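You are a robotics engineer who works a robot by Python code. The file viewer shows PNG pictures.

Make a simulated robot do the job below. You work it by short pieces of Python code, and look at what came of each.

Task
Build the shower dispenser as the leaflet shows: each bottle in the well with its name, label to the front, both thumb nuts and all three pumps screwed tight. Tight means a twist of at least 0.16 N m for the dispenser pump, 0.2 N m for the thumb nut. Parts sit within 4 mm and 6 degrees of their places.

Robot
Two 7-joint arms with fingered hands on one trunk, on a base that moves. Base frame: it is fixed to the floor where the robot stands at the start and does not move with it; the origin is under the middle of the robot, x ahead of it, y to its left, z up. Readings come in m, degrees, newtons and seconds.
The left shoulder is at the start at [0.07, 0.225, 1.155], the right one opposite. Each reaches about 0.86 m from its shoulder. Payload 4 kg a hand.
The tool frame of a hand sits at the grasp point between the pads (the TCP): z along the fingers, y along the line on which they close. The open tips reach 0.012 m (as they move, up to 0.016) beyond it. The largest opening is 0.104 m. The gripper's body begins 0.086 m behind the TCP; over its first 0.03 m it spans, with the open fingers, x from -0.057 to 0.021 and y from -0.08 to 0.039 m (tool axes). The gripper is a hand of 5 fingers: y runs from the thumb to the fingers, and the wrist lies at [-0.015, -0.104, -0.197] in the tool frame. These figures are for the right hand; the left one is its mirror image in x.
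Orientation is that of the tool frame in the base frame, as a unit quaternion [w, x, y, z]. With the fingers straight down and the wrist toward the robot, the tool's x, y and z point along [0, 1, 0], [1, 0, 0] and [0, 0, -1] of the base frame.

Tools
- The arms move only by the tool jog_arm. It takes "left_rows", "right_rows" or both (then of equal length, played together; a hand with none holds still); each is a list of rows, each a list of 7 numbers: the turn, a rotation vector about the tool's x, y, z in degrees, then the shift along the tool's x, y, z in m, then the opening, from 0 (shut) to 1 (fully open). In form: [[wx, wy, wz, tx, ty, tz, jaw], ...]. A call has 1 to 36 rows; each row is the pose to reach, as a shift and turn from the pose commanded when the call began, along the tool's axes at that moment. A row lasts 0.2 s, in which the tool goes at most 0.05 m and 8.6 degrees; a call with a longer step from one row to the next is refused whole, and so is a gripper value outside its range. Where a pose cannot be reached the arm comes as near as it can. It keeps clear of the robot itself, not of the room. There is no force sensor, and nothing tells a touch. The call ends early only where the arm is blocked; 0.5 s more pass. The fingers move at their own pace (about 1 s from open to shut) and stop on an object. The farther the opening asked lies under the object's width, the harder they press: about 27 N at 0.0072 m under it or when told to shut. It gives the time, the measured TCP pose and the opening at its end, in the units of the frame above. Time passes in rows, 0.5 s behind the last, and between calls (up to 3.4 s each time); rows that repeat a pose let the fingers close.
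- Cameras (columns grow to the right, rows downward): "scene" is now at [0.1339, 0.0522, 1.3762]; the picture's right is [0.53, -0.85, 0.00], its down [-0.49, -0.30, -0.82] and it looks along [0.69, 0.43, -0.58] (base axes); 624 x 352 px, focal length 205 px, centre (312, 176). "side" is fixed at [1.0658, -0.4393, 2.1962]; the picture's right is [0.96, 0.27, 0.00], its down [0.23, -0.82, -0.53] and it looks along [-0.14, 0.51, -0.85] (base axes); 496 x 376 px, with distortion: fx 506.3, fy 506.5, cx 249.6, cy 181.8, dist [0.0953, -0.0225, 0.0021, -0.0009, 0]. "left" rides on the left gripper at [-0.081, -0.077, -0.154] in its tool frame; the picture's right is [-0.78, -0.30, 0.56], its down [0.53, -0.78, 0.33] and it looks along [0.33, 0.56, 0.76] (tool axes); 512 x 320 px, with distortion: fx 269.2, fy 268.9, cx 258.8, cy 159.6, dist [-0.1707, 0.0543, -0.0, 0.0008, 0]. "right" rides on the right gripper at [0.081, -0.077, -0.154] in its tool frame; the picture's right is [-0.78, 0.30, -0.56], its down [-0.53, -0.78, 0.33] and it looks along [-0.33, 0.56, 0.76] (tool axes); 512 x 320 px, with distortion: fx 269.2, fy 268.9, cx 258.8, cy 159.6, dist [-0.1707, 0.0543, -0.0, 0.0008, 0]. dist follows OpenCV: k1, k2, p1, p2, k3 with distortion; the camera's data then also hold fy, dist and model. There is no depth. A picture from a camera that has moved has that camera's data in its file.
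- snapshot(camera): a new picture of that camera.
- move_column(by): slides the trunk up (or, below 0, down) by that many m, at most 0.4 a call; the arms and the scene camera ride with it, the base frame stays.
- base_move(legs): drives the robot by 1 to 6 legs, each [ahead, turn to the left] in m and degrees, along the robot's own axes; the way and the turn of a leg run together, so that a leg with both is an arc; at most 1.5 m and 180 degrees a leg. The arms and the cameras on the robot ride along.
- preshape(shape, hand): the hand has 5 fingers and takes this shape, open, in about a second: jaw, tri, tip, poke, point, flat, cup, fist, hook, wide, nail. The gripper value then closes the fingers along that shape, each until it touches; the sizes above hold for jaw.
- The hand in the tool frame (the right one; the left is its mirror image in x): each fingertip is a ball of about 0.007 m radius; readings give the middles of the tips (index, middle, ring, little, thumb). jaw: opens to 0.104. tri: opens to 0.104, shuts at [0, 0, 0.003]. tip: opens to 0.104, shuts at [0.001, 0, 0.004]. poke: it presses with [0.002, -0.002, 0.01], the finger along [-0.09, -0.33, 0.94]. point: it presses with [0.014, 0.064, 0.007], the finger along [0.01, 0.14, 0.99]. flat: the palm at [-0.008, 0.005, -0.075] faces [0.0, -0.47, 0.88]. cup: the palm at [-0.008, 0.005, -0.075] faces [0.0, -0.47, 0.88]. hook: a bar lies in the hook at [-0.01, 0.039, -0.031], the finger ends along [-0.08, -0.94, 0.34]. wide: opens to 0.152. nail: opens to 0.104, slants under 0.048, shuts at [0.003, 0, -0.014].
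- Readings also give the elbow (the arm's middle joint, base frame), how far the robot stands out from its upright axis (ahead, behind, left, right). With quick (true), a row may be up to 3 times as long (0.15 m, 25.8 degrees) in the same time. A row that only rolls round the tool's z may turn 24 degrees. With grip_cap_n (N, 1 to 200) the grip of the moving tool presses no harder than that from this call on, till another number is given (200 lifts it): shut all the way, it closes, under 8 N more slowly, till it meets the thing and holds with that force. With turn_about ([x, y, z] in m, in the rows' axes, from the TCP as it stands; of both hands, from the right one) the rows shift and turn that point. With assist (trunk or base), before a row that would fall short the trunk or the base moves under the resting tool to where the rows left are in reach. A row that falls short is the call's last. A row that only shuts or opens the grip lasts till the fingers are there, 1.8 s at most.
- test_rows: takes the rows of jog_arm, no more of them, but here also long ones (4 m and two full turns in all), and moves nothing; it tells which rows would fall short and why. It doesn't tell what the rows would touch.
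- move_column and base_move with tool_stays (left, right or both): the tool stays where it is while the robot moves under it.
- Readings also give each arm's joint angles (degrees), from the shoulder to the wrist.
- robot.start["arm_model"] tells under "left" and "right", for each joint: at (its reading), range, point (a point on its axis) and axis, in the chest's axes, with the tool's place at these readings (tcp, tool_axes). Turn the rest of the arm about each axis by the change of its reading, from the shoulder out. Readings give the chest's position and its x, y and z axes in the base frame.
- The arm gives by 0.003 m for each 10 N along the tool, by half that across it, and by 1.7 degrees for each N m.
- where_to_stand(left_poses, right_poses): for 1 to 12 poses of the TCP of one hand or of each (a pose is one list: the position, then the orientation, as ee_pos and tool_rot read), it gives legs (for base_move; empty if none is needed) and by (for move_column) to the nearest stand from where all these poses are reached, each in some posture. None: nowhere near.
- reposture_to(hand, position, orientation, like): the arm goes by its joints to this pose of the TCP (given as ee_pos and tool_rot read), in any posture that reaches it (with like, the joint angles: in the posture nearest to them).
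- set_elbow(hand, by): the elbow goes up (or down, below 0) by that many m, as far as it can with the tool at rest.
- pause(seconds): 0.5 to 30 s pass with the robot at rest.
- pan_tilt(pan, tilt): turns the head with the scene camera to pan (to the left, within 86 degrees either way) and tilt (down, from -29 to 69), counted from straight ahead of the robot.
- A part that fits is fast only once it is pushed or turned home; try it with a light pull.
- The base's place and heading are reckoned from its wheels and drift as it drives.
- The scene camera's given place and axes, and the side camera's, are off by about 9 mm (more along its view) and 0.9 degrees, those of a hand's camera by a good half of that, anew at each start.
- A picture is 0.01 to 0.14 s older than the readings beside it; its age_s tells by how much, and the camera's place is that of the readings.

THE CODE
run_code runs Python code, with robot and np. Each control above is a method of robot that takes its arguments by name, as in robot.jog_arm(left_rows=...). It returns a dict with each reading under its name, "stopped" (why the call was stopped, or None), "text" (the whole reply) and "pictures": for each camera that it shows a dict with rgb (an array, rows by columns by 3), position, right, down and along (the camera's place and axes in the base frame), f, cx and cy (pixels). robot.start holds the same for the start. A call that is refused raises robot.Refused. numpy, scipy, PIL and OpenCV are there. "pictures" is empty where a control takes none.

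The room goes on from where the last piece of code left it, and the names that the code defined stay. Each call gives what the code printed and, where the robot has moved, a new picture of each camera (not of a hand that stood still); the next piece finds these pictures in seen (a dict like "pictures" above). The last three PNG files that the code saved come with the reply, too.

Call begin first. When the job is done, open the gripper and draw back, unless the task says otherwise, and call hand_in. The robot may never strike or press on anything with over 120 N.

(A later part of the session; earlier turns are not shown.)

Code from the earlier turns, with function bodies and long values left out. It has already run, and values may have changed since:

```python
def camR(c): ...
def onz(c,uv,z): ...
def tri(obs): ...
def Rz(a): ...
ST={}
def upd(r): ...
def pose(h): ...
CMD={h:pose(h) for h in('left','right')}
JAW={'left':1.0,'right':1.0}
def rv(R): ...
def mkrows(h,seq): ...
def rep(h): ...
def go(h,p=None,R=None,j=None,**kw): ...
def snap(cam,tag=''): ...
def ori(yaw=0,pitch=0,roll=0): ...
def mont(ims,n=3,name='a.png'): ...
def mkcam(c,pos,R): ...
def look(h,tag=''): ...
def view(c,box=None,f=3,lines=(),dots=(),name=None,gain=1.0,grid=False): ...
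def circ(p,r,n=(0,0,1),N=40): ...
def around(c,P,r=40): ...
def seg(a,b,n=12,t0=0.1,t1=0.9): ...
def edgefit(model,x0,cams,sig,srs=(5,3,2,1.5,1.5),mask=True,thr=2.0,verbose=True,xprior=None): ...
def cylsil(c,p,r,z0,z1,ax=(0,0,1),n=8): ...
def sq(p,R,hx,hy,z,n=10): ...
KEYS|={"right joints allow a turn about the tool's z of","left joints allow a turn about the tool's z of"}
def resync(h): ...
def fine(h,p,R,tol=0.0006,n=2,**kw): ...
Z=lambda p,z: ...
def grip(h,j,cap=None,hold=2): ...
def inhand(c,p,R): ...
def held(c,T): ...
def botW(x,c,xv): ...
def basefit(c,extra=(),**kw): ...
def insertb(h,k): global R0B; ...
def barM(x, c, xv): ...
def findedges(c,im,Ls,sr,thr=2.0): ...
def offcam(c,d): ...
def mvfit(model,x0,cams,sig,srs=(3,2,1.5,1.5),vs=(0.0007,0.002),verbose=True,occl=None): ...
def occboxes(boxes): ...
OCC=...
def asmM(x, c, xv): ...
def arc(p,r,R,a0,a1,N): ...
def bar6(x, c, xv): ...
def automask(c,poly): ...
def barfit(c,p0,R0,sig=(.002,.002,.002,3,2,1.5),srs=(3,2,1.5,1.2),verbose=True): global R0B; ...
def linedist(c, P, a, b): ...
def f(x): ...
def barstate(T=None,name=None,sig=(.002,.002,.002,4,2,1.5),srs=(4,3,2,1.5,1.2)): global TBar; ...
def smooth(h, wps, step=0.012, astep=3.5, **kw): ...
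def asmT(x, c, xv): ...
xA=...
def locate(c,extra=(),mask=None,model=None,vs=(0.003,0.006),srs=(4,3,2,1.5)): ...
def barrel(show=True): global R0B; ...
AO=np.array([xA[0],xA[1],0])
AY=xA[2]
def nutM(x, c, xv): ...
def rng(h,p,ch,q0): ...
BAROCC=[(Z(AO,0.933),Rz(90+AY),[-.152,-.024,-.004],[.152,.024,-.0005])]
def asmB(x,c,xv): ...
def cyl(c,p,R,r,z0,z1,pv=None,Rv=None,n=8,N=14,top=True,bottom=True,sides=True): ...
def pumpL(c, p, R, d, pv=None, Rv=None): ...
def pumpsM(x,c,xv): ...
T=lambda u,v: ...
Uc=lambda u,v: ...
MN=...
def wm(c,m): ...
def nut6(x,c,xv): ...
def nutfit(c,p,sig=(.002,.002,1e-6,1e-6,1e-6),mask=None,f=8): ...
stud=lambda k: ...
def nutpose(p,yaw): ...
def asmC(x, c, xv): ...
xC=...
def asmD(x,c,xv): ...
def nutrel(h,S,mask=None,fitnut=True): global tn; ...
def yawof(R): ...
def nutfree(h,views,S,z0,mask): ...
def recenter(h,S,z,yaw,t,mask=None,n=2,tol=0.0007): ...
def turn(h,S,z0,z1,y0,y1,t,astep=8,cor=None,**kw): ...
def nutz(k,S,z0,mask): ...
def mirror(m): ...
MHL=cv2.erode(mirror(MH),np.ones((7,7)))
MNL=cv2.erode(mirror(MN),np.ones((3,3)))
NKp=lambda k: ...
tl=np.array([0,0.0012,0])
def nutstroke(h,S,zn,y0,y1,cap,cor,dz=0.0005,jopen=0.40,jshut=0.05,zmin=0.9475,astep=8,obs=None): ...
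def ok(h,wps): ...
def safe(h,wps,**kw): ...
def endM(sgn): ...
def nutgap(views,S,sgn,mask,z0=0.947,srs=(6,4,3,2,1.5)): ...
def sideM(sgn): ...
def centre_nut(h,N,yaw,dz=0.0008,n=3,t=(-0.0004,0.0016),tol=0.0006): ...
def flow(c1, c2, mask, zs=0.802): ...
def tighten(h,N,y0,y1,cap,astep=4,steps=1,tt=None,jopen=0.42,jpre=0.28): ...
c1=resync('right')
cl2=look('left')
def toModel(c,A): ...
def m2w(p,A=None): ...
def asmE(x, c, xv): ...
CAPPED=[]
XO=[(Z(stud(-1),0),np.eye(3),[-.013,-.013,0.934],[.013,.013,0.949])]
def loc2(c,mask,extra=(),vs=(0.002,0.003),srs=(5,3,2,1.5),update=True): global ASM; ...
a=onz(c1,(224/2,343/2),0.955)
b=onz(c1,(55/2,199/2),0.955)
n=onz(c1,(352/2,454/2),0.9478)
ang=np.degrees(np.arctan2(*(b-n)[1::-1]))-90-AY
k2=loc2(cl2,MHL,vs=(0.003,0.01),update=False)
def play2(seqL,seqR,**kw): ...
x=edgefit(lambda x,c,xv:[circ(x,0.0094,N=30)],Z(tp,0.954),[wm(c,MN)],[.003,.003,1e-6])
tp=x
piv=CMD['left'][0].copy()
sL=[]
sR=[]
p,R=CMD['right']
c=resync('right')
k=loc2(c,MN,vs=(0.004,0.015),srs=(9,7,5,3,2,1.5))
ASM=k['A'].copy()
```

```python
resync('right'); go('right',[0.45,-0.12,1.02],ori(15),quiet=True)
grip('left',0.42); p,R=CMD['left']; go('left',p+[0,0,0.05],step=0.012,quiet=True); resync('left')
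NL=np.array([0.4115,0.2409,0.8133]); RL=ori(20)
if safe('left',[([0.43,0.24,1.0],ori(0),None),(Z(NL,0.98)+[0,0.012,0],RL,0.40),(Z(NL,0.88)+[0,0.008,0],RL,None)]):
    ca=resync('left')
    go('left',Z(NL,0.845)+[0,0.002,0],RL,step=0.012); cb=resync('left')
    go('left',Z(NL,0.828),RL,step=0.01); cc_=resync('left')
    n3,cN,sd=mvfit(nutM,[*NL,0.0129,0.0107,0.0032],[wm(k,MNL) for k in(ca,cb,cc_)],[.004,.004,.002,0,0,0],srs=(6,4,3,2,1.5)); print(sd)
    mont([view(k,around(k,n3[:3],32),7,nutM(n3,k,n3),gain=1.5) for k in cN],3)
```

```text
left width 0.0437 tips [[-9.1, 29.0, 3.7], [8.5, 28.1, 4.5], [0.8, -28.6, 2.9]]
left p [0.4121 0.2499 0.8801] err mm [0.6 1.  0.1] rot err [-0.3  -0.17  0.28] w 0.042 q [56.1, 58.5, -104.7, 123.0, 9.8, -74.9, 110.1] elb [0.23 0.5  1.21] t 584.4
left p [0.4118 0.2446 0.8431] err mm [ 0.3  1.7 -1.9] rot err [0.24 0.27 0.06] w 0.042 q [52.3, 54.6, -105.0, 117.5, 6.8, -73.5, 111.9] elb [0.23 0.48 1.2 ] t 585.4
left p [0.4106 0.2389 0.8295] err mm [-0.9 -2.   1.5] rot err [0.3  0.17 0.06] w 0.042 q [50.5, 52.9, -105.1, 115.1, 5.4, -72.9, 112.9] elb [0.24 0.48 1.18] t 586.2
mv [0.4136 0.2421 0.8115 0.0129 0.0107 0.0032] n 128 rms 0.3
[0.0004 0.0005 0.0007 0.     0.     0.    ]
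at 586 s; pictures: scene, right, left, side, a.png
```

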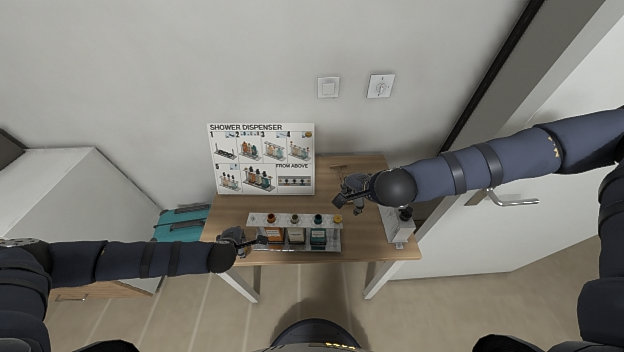

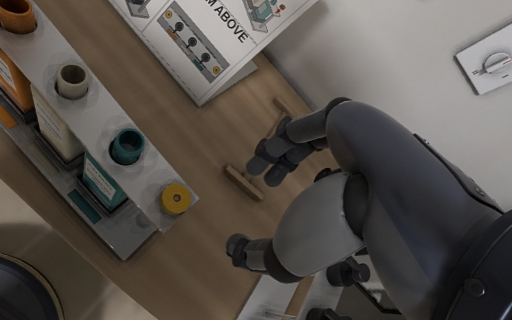

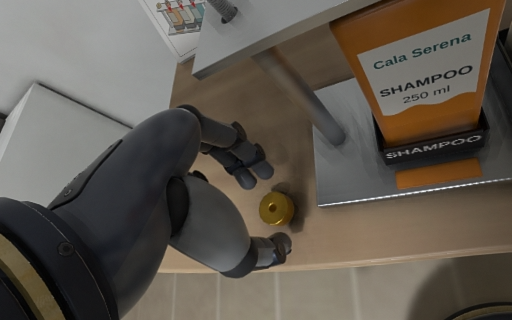

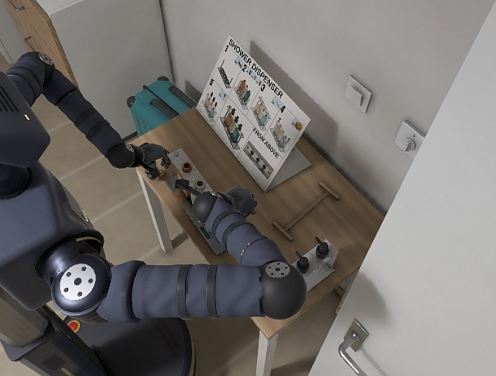

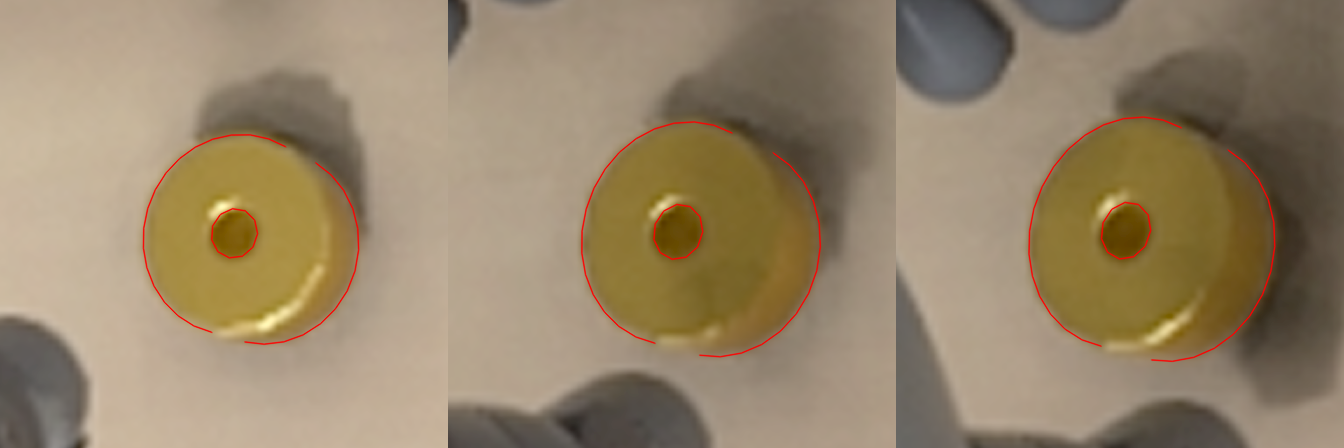

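```python
NL=Z(n3,0.8122)
NL,c,tt=centre_nut('left',NL,20,dz=-0.0003)
x,i0=nutfit(c,NL,mask=MNL)
grip('left',0.29,10); grip('left',0.10,10,hold=3)
c=look('left'); x,i1=nutfit(c,x[:3],mask=MNL); TN=inhand(c,x[:3],np.eye(3))
p,R=CMD['left']; go('left',p+[0,0,0.02],step=0.005,quiet=True)
c=look('left'); x,i2=nutfit(c,held(c,TN)[0],mask=MNL); tn=inhand(c,x[:3],np.eye(3))[0]
mont([i0,i1,i2],3)
resync('left'); SL=np.array([*xC[4:6],0]); SLw=m2w(SL); print(SL,SLw,stud(1))
safe('left',[(Z(NL,0.88)+[0,0.008,0],RL,None),(Z(NL,0.99)+[0,0.012,0],RL,None)],step=0.025,quiet=True)
W4=[]
for yaw in(-40,20,80):
    resync('left'); 
    if safe('left',[(*nutpose(Z(SLw,0.99),yaw),None)]): W4.append(look('left'))
ks=[loc2(c,MHL,update=False) for c in W4]; print([(k['A'],k['dz']) for k in ks])
mont([view(k,around(k,Z(SL,0.945),50),5,asmC(xC,k,xC)[:10],gain=1.3) for k in ks],3,'b.png')
```

```text
centred err [ 0.  -0.7  0.4] N [0.4128 0.2415 0.8122]
nut [0.4128 0.2415 0.8122 0.     0.    ] in hand mm [1.  1.8 0.1]
left width 0.0272 tips [[-9.1, 21.2, 3.6], [10.4, 22.7, 4.1], [0.2, -18.4, 2.0]]
left width 0.0221 tips [[-8.5, 16.4, 3.3], [9.4, 17.7, 2.9], [-1.6, -14.9, 1.9]]
nut [0.4134 0.2419 0.8122 0.     0.    ] in hand mm [ 1.   2.7 -1.7]
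nut [0.4129 0.2414 0.8319 0.     0.    ] in hand mm [ 1.   2.9 -1.7]
[0.4536 0.1861 0.    ] [0.4587 0.1881 0.    ] [0.4534 0.1853 0.    ]
left p [0.4572 0.1915 0.9896] err mm [1.3 2.3 1.3] rot err [-0.   -0.23  0.06] w 0.0211 q [79.8, 65.3, -105.5, 122.6, 51.7, -38.5, 33.5] elb [0.23 0.52 1.29] t 596.9
left p [0.4579 0.1844 0.9873] err mm [ 1.5 -1.8 -1. ] rot err [-0.5  -0.28  0.17] w 0.0213 q [67.0, 49.7, -94.1, 127.7, 28.3, -90.0, 103.4] elb [0.28 0.46 1.23] t 599.2
left p [0.4576 0.1879 0.9892] err mm [-1.6  2.8  0.9] rot err [ 0.31  0.08 -0.08] w 0.0205 q [75.0, 32.1, -97.2, 109.7, 59.7, -115.4, 158.1] elb [0.35 0.38 1.24] t 601.5
[(array([ 0.002 , -0.0001, -1.5891]), np.float64(0.001131100878375535)), (array([ 0.0032, -0.0002, -1.9203]), np.float64(0.002389522603784222)), (array([ 0.0035,  0.0017, -1.4011]), np.float64(0.0007720627901148802))]
at 602 s; pictures: scene, left, side, a.png, b.png
```

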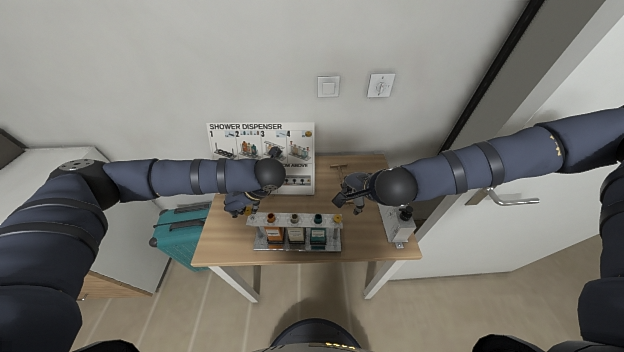

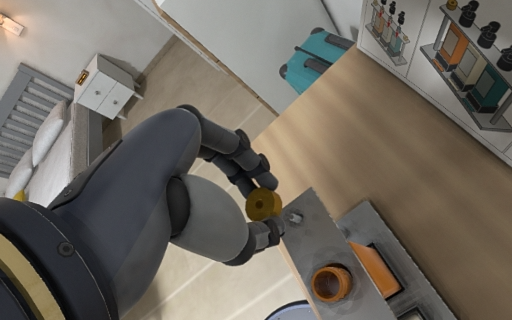

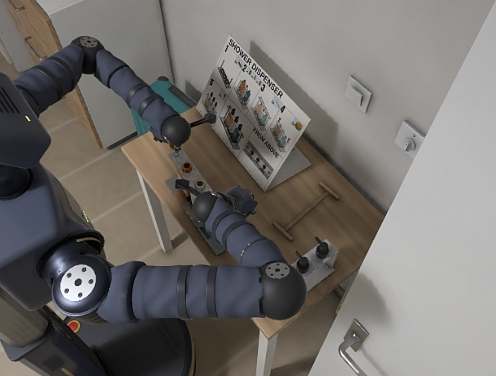

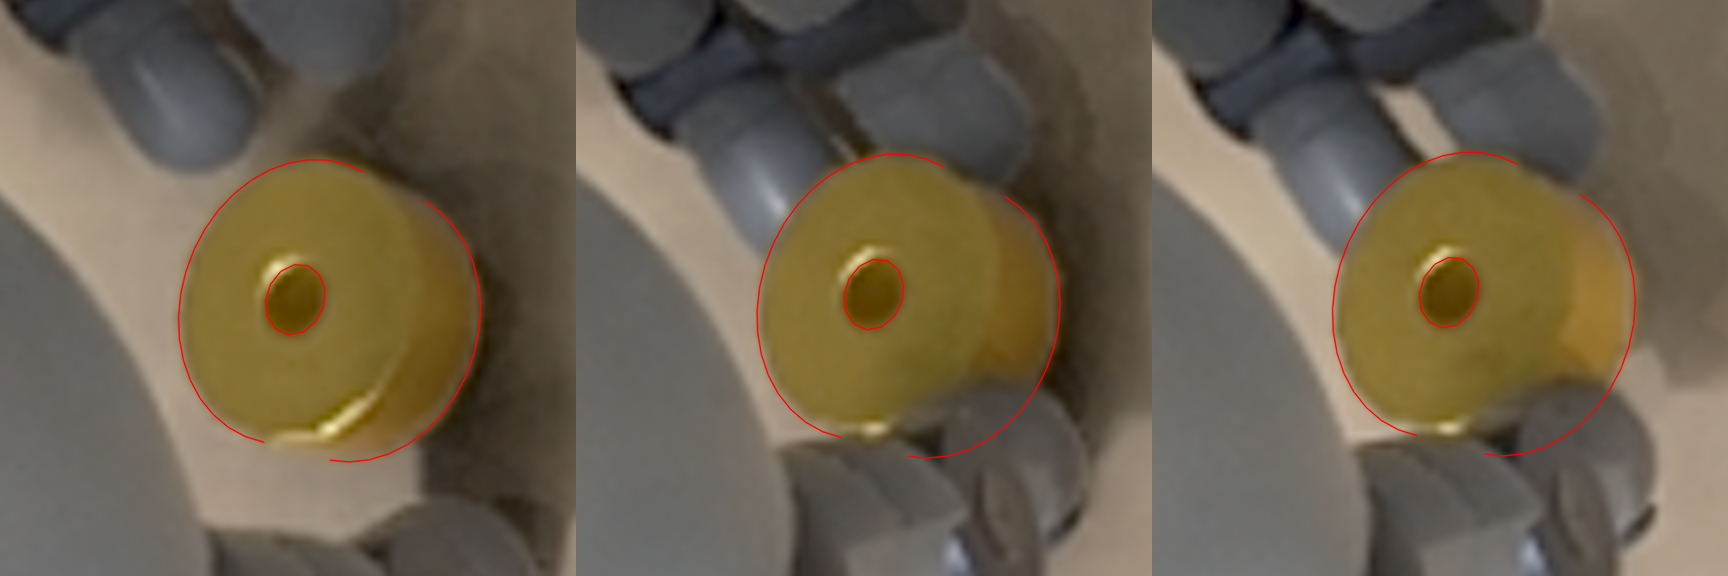

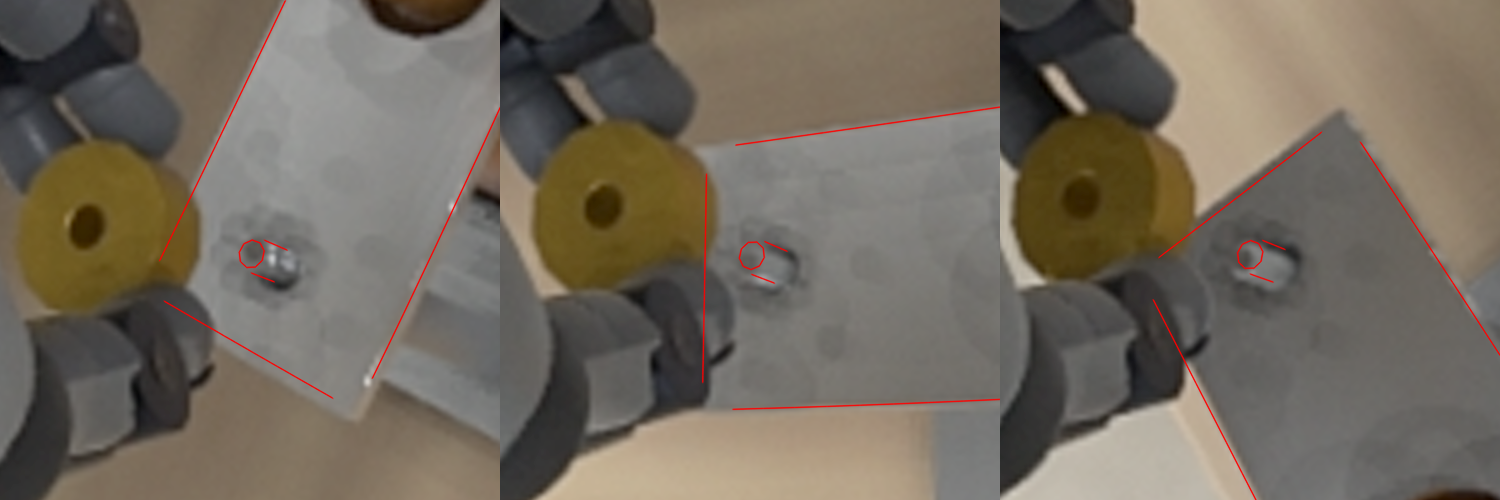

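```python
def barend(c,p,R,sgn,pv,Rv):
    e=(c['position']-pv)@Rv; L=[]
    for sx in(1,-1):
        dz=-0.004 if sx*e[0]>0.024 else 0
        L.append(seg(p+R@[sx*.024,sgn*.017,dz],p+R@[sx*.024,-sgn*0.12,dz],30,.02,.98))
    dz=-0.004 if sgn*e[1]>0.017 else 0
    return L+[seg(p+R@[.024,sgn*.017,dz],p+R@[-.024,sgn*.017,dz],20,.04,.96)]
def studM(x,c,xv):
    # hole xy,yaw,ztop; stud xy; neck xy z
    L=barend(c,np.array([x[0],x[1],x[3]]),Rz(x[2]),1,np.array([xv[0],xv[1],xv[3]]),Rz(xv[2]))
    q=np.array([x[4],x[5],0]); d=c['position']-q; a=np.degrees(np.arctan2(d[1],d[0]))
    L+=cylsil(c,q,0.003,x[3]+0.002,x[3]+0.012,n=8)+[arc(np.array([x[0],x[1],x[3]]),0.004,np.eye(3),a-90,a+90,10),arc(Z(q,x[3]),0.003,np.eye(3),a-70,a+70,8)]
    return L+[circ(x[6:9],0.0094,N=30)]+cylsil(c,q,0.0065,0.83,0.90,n=14)
hL=m2w(Z(SL,0))+[0.001,0.0,0]
OB=lambda p,yaw:occboxes([(np.array([p[0],p[1],p[2]]),Rz(yaw),[-.0235,-.28,-.004],[.0235,.0165,-.0005]),(np.array([p[0],p[1],0]),Rz(yaw),[-.025,-.25,0.81],[.025,-.035,0.927])])
xs,cs,sd=mvfit(studM,[hL[0],hL[1],xC[2]+ASM[2],0.9325,hL[0],hL[1],*m2w(NKp(1))[:2],0.9535],[wm(c,MHL) for c in W4],[.002,.002,.5,.001,.002,.002,.003,.003,.001],vs=(0.001,0.003),srs=(4,3,2,1.5,1.0),occl=OB([hL[0],hL[1],0.9325],xC[2]+ASM[2])); print(sd*1000)
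print([np.round((a['tp2']-b['tp2'])*1000,1) for a,b in zip(cs,W4)])
mont([view(k,around(k,[xs[4],xs[5],0.938],22),11,studM(xs,k,xs),gain=1.3) for k in cs]+[view(k,around(k,[xs[4],xs[5],0.938],22),11,gain=1.3) for k in cs],3)
```

```text
mv [ 0.4606  0.188  -2.7728  0.9322  0.4592  0.1871  0.4571  0.1249  0.9531] n 328 rms 0.37
[  0.5414   0.5498 118.1882   0.5041   0.5511   0.5494   0.5478   0.5328   0.4945]
[array([-0.5,  1.3,  1.5]), array([-0.3,  1. , -1.6]), array([ 0.5, -1.8,  0.8])]
at 602 s; pictures: a.png
```

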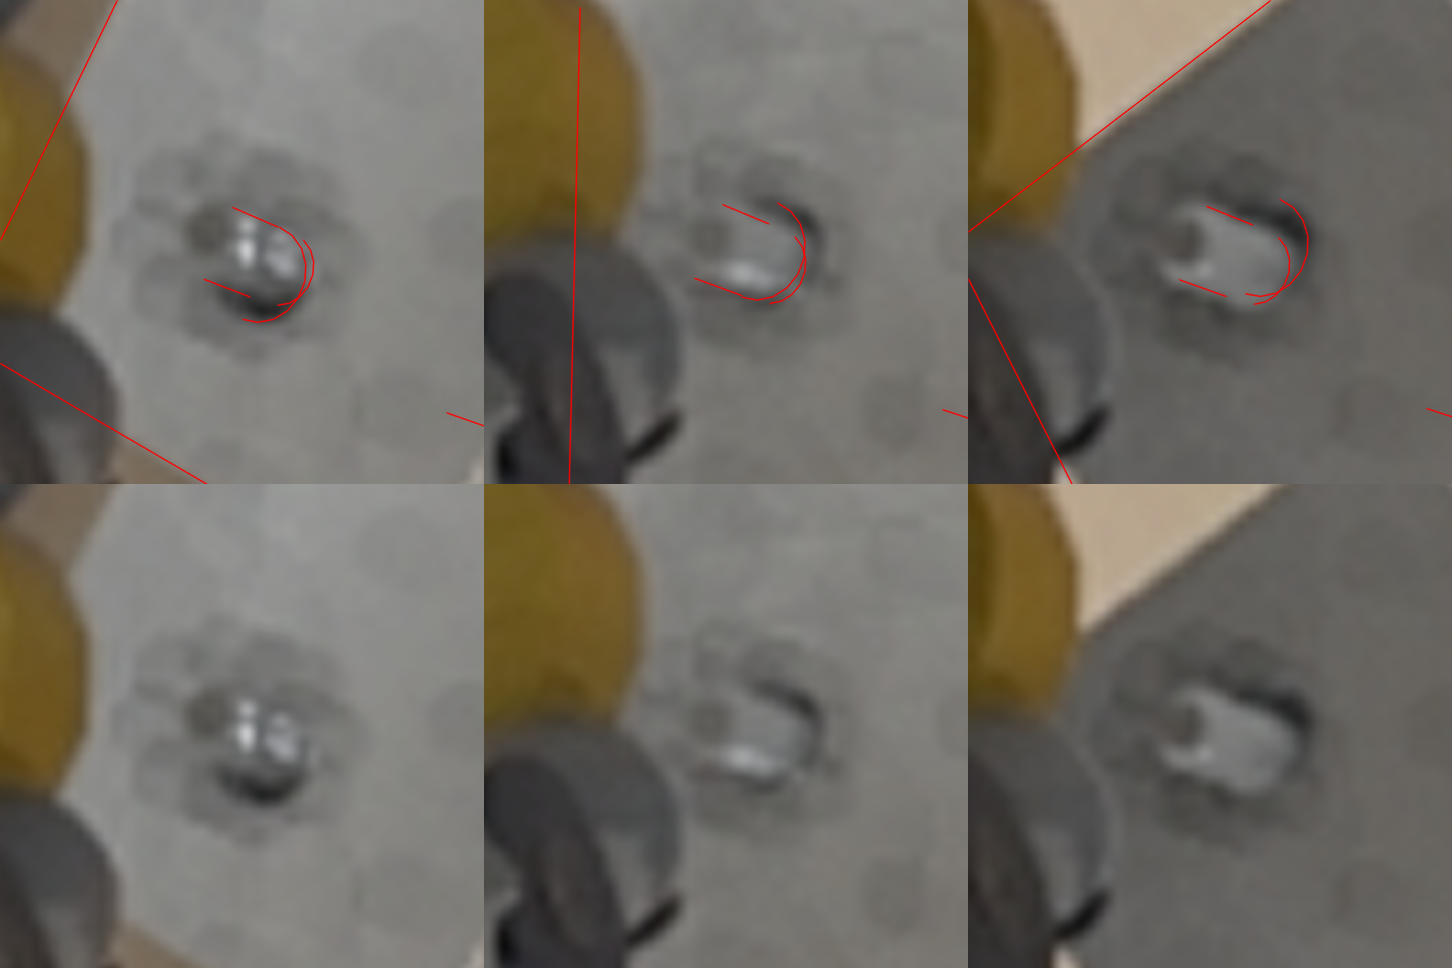

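```python
obs=[]
for k,u in zip(cs,((208,229),(225,234),(213,237))):
    b=around(k,[xs[4],xs[5],0.938],22); obs.append((k,(b[0]+(u[0]+.5)/11-.5,b[1]+(u[1]+.5)/11-.5)))
TIP,er=tri(obs); print(TIP,er,[onz(k,u,0.9455) for k,u in obs])
# right hand holds the teal neck
def holdneck(h,P,yaw,cap=10,zg=0.9495):
    R=ori(yaw); resync(h); mask=MN if h=='right' else MNL
    if not safe(h,[(Z(P,0.995),R,0.42)],quiet=True): return
    c=fine(h,Z(P,0.975)-R@tl,R,n=1)
    x=edgefit(lambda x,c,xv:[circ(x,0.0094,N=30)],Z(P,0.954),[wm(c,mask)],[.003,.003,1e-6],srs=(6,4,2,1.5))
    c=fine(h,Z(x,zg)-R@tl,R,n=2,step=0.008)
    grip(h,0.29,cap); grip(h,0.08,cap,hold=3)
holdneck('right',m2w(NKp(-1)),35)
XS=xs.copy(); XS[4:6]=TIP[:2]; SLm=Z(TIP,0)
def trackM(x,c,xv): L=studM(x,c,xv); return L[:3]+L[-3:]
def locL(c,mask=None):
    _,cc,_=mvfit(trackM,XS,[wm(c,MHL if mask is None else mask)],np.zeros(len(XS)),vs=(0.002,0.002),srs=(5,3,2,1.5),occl=OB([XS[0],XS[1],XS[3]],XS[2]),verbose=False); return cc[0]
def nutrelL():
    global tn
    c=look('left'); k=locL(c); p=k['tp2']+k['tR2']@tn
    x=edgefit(nut6,np.r_[p,0,0],[wm(k,MNL)],(.0015,.0015,1e-6,1e-6,1e-6),srs=(3,2,1.5),verbose=False); p=x[:3]; tn=inhand(k,p,np.eye(3))[0]
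    print('view shift',np.round((k['tp2']-c['tp2'])*1000,1),'nut-stud mm',np.round((p-SLm)*1000,1),'tn',np.round(tn*1000,1),'tilt',np.round(np.degrees(k['tR2'][:2,2]),1),'w',ST['left_width'])
    CMD['left']=(k['tp2'],k['tR2'])
    return k,view(k,around(k,p,60),4,trackM(XS,k,XS)+[(l,1) for l in nut6(x,k,x)],dots=[TIP],gain=1.3)
ims=[]
k,i=nutrelL(); ims.append(i)
go('left',*nutpose(Z(SLm,0.969),75),step=0.008,quiet=True); k,i=nutrelL(); ims.append(i)
go('left',*nutpose(Z(SLm,0.9625),75),step=0.003,quiet=True); k,i=nutrelL(); ims.append(i)
mont(ims,3)
```

```text
[0.4593 0.1864 0.9451] [[-0.0, 0.1], [-0.6, -0.0], [0.4, 0.6]] [array([0.4591, 0.1863, 0.9455]), array([0.4591, 0.1857, 0.9455]), array([0.4594, 0.1869, 0.9455])]
right fine err mm [-1.3 -2.3 -0.7] deg [ 0.17 -0.13 -0.05] w 0.043 q [93.4, 27.6, -124.6, 119.5, -148.9, 48.5, -93.5] t 603.6
fit [ 0.4491 -0.0233  0.954 ] n 28 rms px 0.69
right fine err mm [-1.9 -0.5  0. ] deg [-0.28 -0.02 -0.1 ] w 0.043 q [87.7, 27.6, -122.6, 116.7, -151.5, 49.5, -95.5] t 605.4
right width 0.0281 tips [[8.1, 23.0, 4.1], [-9.0, 21.7, 3.7], [0.2, -23.8, 3.5]]
right width 0.0134 tips [[8.8, 11.7, 3.4], [-9.5, 13.2, 4.4], [-0.5, -17.4, 3.4]]
view shift [ 0.5 -1.9  1.1] nut-stud mm [ -1.    1.7 991.3] tn [ 1.3  2.1 -1.7] tilt [-0.1  0.4] w 0.0205
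view shift [ 0.4 -1.4 -0.2] nut-stud mm [  0.2  -0.3 967.9] tn [ 1.1  2.1 -1.7] tilt [-0.2 -0. ] w 0.0204
view shift [ 0.1 -1.6 -0.6] nut-stud mm [ -0.1  -1.2 962.1] tn [ 1.   2.  -1.7] tilt [-0.1 -0.1] w 0.0204
at 610 s; pictures: scene, right, left, side, a.png
```

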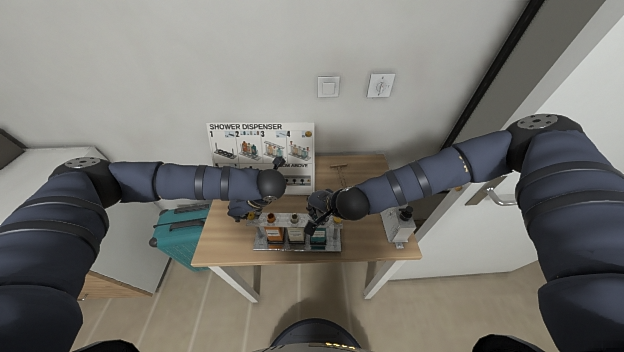

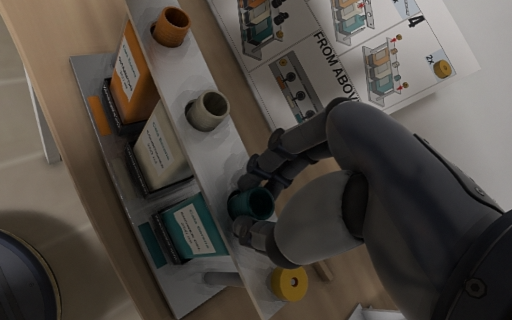

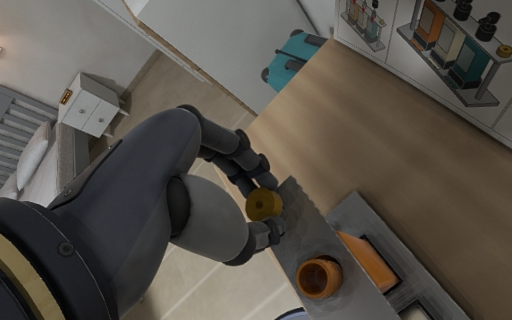

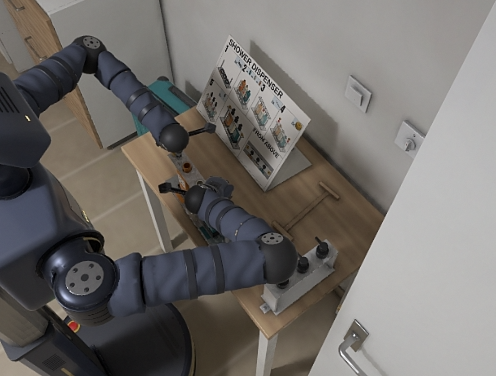

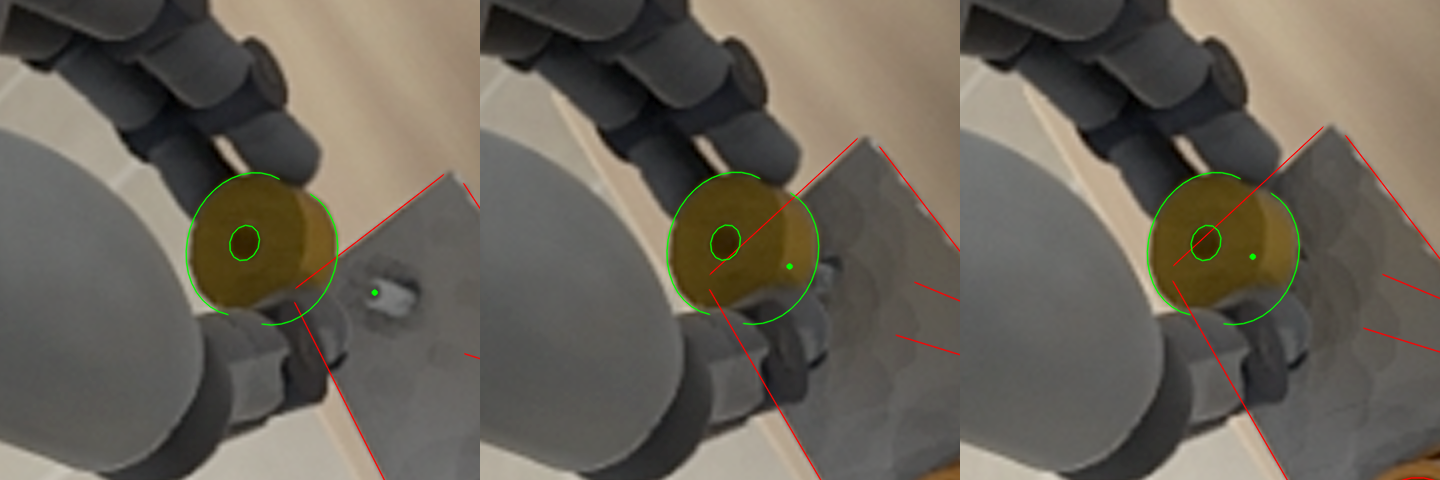

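```python
ims=[]
for z,g in((0.9608,0.8),(0.9585,0.7),(0.956,0.6),(0.9535,0.5)):
    p,R=nutpose(Z(SLm,z),75); p0=CMD['left'][0]; p[:2]=p0[:2]+g*(p-p0)[:2]
    go('left',p,R,step=0.0012,quiet=True); k,i=nutrelL(); ims.append(i)
    if k['tp2'][2]-p[2]>0.0018: print('stopped'); break
mont(ims,4)
```

```text
view shift [ 0.4 -1.3 -0.1] nut-stud mm [ -0.2  -0.4 961.6] tn [ 1.3  2.1 -1.7] tilt [ 0.4 -0.1] w 0.0204
view shift [ 1.2 -1.   0.4] nut-stud mm [  0.3  -0.7 958.1] tn [ 1.1  1.5 -1.7] tilt [-0.1  0.2] w 0.0186
view shift [ 0.9 -1.   0.6] nut-stud mm [  0.3  -0.6 957.3] tn [ 1.2  1.3 -1.7] tilt [-0.1  0.2] w 0.0188
view shift [ 1.2 -0.8  0.1] nut-stud mm [  0.6  -1.6 953.2] tn [ 0.9  0.7 -1.7] tilt [-0.1 -0.4] w 0.0184
at 613 s; pictures: scene, left, side, a.png
```

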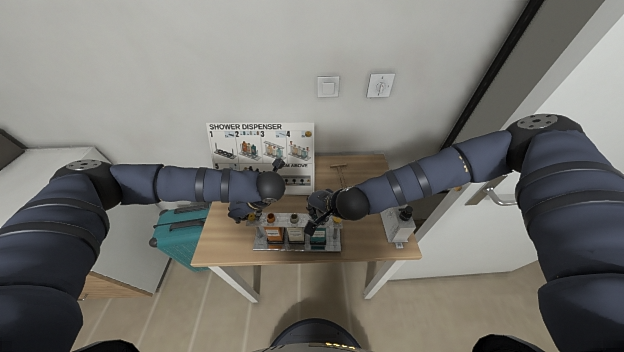

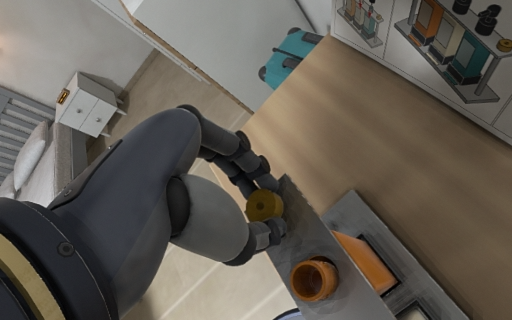

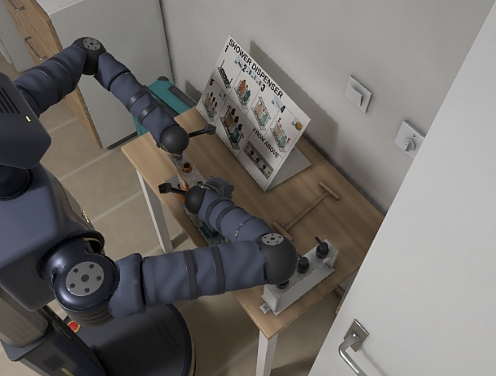

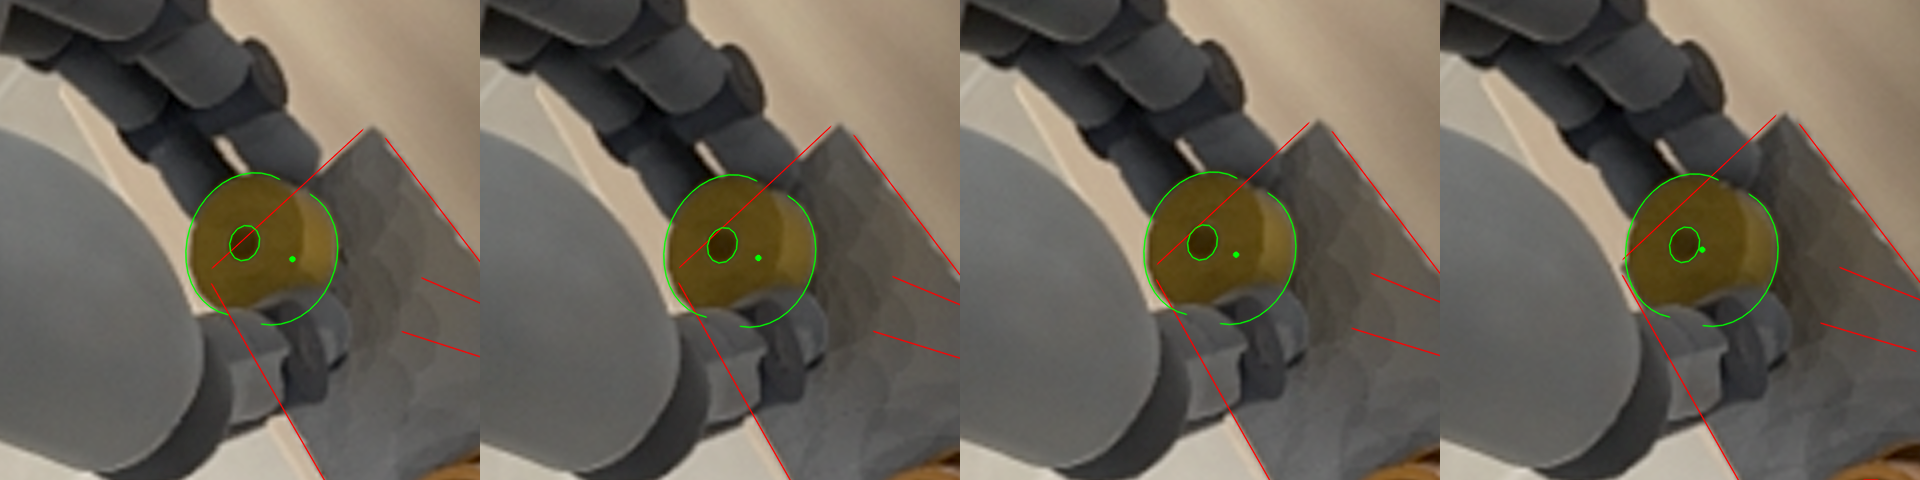

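```python
SLm=Z(TIP,0)+[0.0004,-0.0011,0]; tn=np.array([0.001,0.0017,-0.0017])
print(ok('left',[(*nutpose(Z(SLm,0.953),y),None) for y in(30,-15,-55)]))
ims=[]
turn('left',SLm,0.9528,0.9523,75,10,tn); keep=CMD['left']; t0=tn.copy(); k,i=nutrelL(); ims.append(i); CMD['left']=keep; tn=t0
turn('left',SLm,0.9523,0.9518,10,-55,tn); keep=CMD['left']; k,i=nutrelL(); ims.append(i); CMD['left']=keep; tn=t0
grip('left',0.42); vs_=[look('left')]
turn('left',SLm,0.952,0.952,-55,10,tn,quiet=True); vs_.append(look('left'))
turn('left',SLm,0.952,0.952,10,75,tn,quiet=True); vs_.append(look('left'))
def gapL(views,z0):
    m=endM(1)
    x,cc,sd=mvfit(m,[XS[0],XS[1],XS[2],XS[3],SLm[0],SLm[1],z0,0.0107],[wm(c,MNL) for c in views],[0,0,.3,0,.001,.001,.003,0],vs=(0.002,0.002),srs=(5,3,2,1.5),verbose=False)
    print('nut top over bar mm',round((x[6]-x[3])*1000,2),'xy',x[4:6],'in hand',[np.round(inhand(k,x[4:7],np.eye(3))[0]*1000,1).tolist() for k in cc])
    return x,cc,[view(k,around(k,x[4:7],60),4,m(x,k,x),gain=1.4) for k in cc]
x,cc,im2=gapL(vs_,0.9525); mont(ims+im2,3)
```

```text
True
left p [0.4559 0.1837 0.9504] err mm [-2.3 -0.4 -0.2] rot err [ 0.24 -0.52  0.35] w 0.0209 q [84.4, 46.3, -122.4, 124.9, 24.6, -73.1, 111.7] elb [0.31 0.45 1.29] t 615.9
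view shift [-0.3  0.3  1. ] nut-stud mm [ -1.6  -0.2 953.4] tn [ 0.6  3.1 -1.7] tilt [0.5 0.2] w 0.0209
left p [0.4543 0.1872 0.949 ] err mm [-3.6  1.  -1.1] rot err [-0.02 -0.11  0.21] w 0.0207 q [94.9, 55.6, -133.5, 113.3, 60.0, -16.6, 20.1] elb [0.27 0.49 1.34] t 618.4
view shift [-1.9  3.4  3.1] nut-stud mm [ -4.6   2.6 954.9] tn [ 1.   3.6 -1.7] tilt [ 0.1 -0.3] w 0.0207
left width 0.0437 tips [[-8.6, 28.3, 3.8], [8.8, 28.2, 4.5], [0.3, -29.2, 2.3]]
nut top over bar mm 18.63 xy [0.4592 0.187 ] in hand [[-2.0, 5.2, -2.7], [-2.3, 2.4, -2.0], [0.1, 1.1, -3.0]]
at 626 s; pictures: scene, left, side, a.png
```

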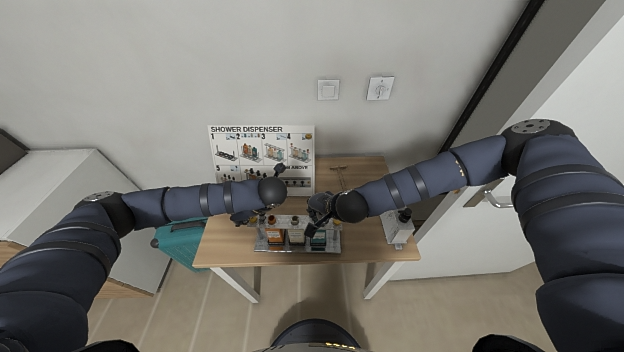

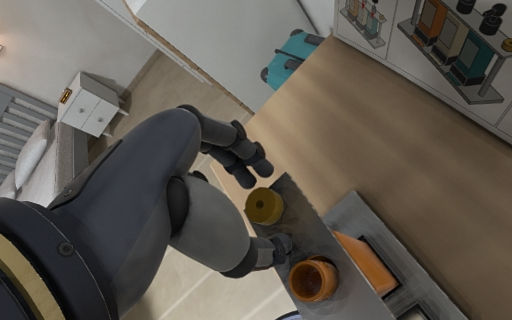

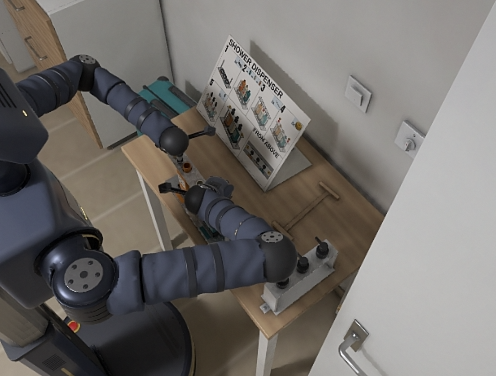

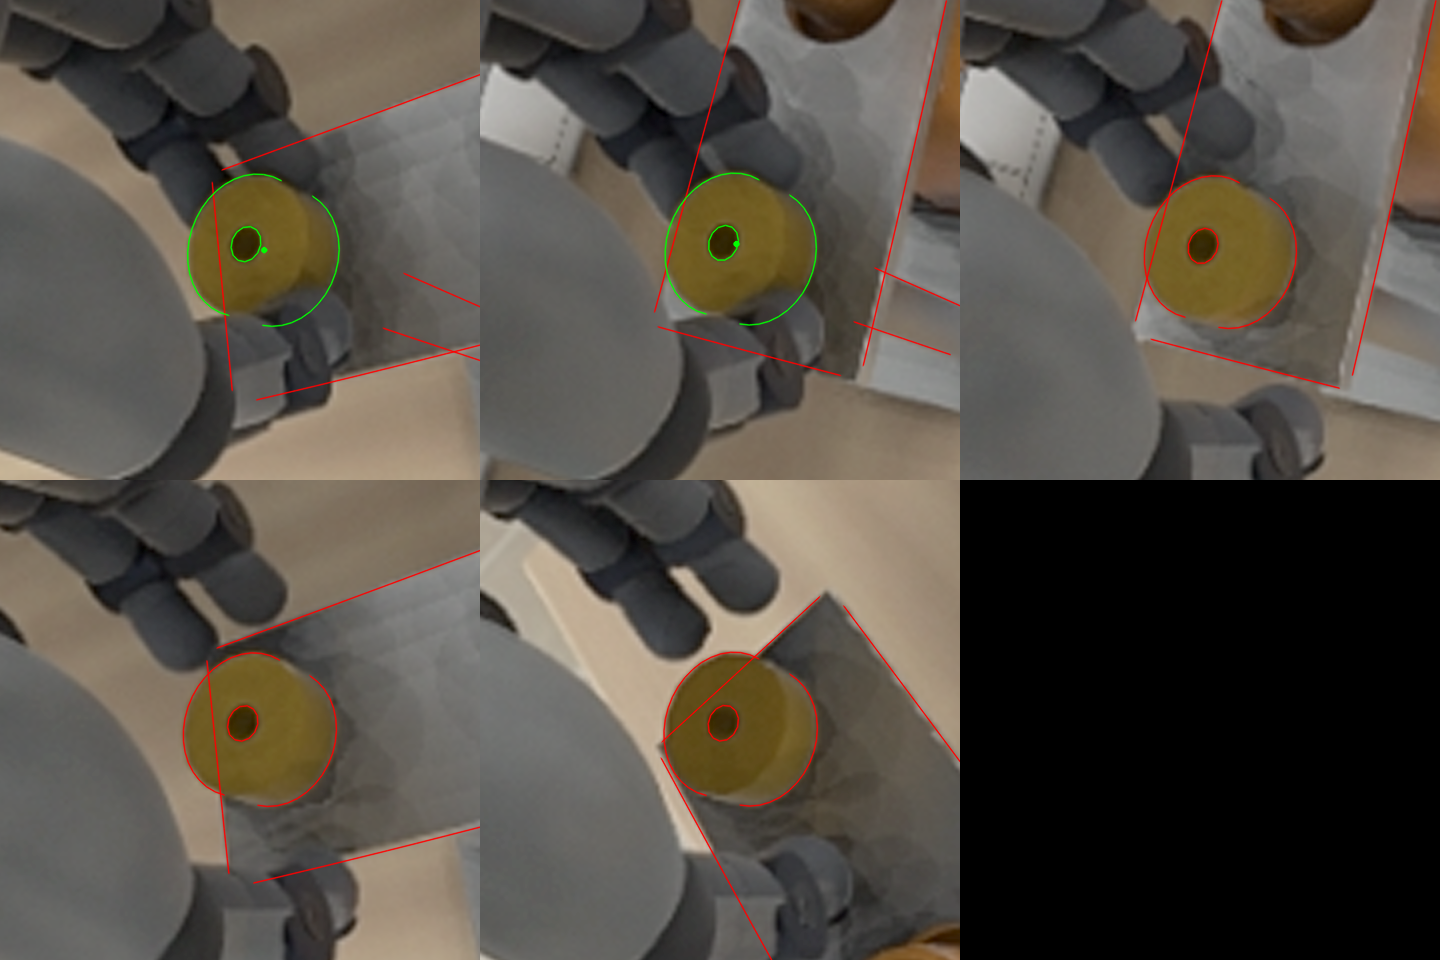

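```python
import inspect
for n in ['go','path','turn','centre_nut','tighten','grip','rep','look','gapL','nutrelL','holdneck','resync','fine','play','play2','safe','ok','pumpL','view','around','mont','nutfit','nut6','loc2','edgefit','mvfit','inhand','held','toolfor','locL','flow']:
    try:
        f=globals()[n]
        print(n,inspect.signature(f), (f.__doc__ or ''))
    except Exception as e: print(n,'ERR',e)
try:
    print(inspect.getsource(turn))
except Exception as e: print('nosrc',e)
print(pose('left'),pose('right'))
print(CMD,JAW)
```

```text
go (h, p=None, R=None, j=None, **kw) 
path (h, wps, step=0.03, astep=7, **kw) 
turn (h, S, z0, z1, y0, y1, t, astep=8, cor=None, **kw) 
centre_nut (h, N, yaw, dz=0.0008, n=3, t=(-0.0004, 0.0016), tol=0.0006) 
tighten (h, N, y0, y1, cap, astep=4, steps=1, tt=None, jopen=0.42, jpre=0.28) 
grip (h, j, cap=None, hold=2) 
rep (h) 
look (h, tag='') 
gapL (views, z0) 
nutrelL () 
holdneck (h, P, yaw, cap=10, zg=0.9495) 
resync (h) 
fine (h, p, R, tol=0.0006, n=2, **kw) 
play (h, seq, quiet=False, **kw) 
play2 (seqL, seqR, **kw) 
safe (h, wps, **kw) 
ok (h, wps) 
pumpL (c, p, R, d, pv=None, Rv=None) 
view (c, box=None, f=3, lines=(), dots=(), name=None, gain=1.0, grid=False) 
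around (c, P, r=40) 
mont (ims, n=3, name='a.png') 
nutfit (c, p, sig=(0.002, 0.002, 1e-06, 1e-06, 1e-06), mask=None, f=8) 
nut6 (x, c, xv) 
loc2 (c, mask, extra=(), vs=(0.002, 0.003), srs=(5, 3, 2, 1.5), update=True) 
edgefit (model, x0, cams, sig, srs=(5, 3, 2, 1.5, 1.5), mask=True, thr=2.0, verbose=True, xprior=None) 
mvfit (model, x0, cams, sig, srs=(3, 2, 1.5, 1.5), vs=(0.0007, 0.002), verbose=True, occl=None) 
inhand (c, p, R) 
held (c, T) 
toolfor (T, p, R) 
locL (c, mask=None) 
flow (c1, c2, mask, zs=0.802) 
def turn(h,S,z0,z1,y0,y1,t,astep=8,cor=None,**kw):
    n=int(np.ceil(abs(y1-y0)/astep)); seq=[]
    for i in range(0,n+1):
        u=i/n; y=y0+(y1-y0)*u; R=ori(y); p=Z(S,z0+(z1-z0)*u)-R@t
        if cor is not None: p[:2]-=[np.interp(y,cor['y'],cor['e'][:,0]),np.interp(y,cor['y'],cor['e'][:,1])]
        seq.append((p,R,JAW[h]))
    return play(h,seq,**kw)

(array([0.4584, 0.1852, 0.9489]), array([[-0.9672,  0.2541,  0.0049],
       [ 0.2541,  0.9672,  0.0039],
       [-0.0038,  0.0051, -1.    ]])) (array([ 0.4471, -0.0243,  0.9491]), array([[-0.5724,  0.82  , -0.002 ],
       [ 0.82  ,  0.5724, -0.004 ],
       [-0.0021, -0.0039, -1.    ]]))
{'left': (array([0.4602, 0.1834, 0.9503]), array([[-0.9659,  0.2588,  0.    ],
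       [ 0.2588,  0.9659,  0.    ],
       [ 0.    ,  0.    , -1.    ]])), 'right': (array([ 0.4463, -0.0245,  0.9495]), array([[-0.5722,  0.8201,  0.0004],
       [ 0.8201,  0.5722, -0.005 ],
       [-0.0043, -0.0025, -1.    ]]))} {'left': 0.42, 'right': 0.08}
at 626 s; pictures: none, as the robot has not moved
```

```python
h='left'
NLp=np.array([0.459,0.187,0.951])
c=resync(h)
x,im=nutfit(c,NLp,sig=(.003,.003,1e-6,1e-6,1e-6),mask=MNL); ims=[im]
NLp,c,tt=centre_nut(h,x[:3],75,dz=0.001)
print(tt)
def dry(h,N,tt,ys,cor=None,mask=None):
    mask=MNL if h=='left' else MN
    E=[];ims=[]
    ax=CMD[h][0]+CMD[h][1]@tt
    for i,y in enumerate(ys):
        if i: turn(h,ax,ax[2],ax[2],ys[i-1],y,tt,astep=12,cor=cor,quiet=True)
        c=look(h)
        x=edgefit(nut6,[*N,0,0],[wm(c,mask)],(.003,.003,1e-6,1e-6,1e-6),srs=(6,4,3,2,1.5),verbose=False)
        e=c['tp2']+c['tR2']@tt-x[:3]; E.append(e)
        print(y,'err mm',np.round(e*1000,1),'nut',np.round(x[:2],4),'read-cmd',np.round((c['tp2']-CMD[h][0])*1000,1),'q',ST[h+'_joint angles'])
        ims.append(view(c,around(c,x[:3],50),4,nut6(x,c,x),gain=1.4))
    return np.array(E),ims,ax
ys=[75,40,10,-25,-55]
E,ims2,ax=dry(h,NLp,tt,ys)
mont(ims2,3)
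```

```text
nut [0.4583 0.1869 0.951  0.     0.    ] in hand mm [ 0.4  1.5 -2.3]
centred err [-0.1 -0.4 -0.2] N [0.4587 0.1861 0.951 ]
[0.0004 0.0016 0.001 ]
75 err mm [-0.1 -0.4 -0.2] nut [0.4587 0.1861] read-cmd [0. 0. 0.] q [61.8, 31.9, -89.9, 107.0, 44.4, -115.8, 148.6]
40 err mm [-1.3 -0.3 -0.7] nut [0.459  0.1855] read-cmd [-0.9 -0.4 -0.5] q [67.7, 40.7, -101.6, 119.2, 31.2, -98.0, 125.4]
10 err mm [-0.5  0.8  0. ] nut [0.4593 0.1854] read-cmd [0.1 0.5 0.2] q [72.2, 50.4, -108.5, 124.4, 22.2, -75.5, 102.6]
-25 err mm [-0.5  1.7  2. ] nut [0.4584 0.1853] read-cmd [-0.7  1.3  2.2] q [79.6, 59.0, -116.0, 121.4, 26.1, -42.3, 69.2]
-55 err mm [1.  1.2 0.2] nut [0.4577 0.1842] read-cmd [ 0.1 -0.3  0.4] q [96.1, 55.0, -135.0, 112.9, 59.7, -15.1, 20.8]
at 633 s; pictures: scene, left, side, a.png
```

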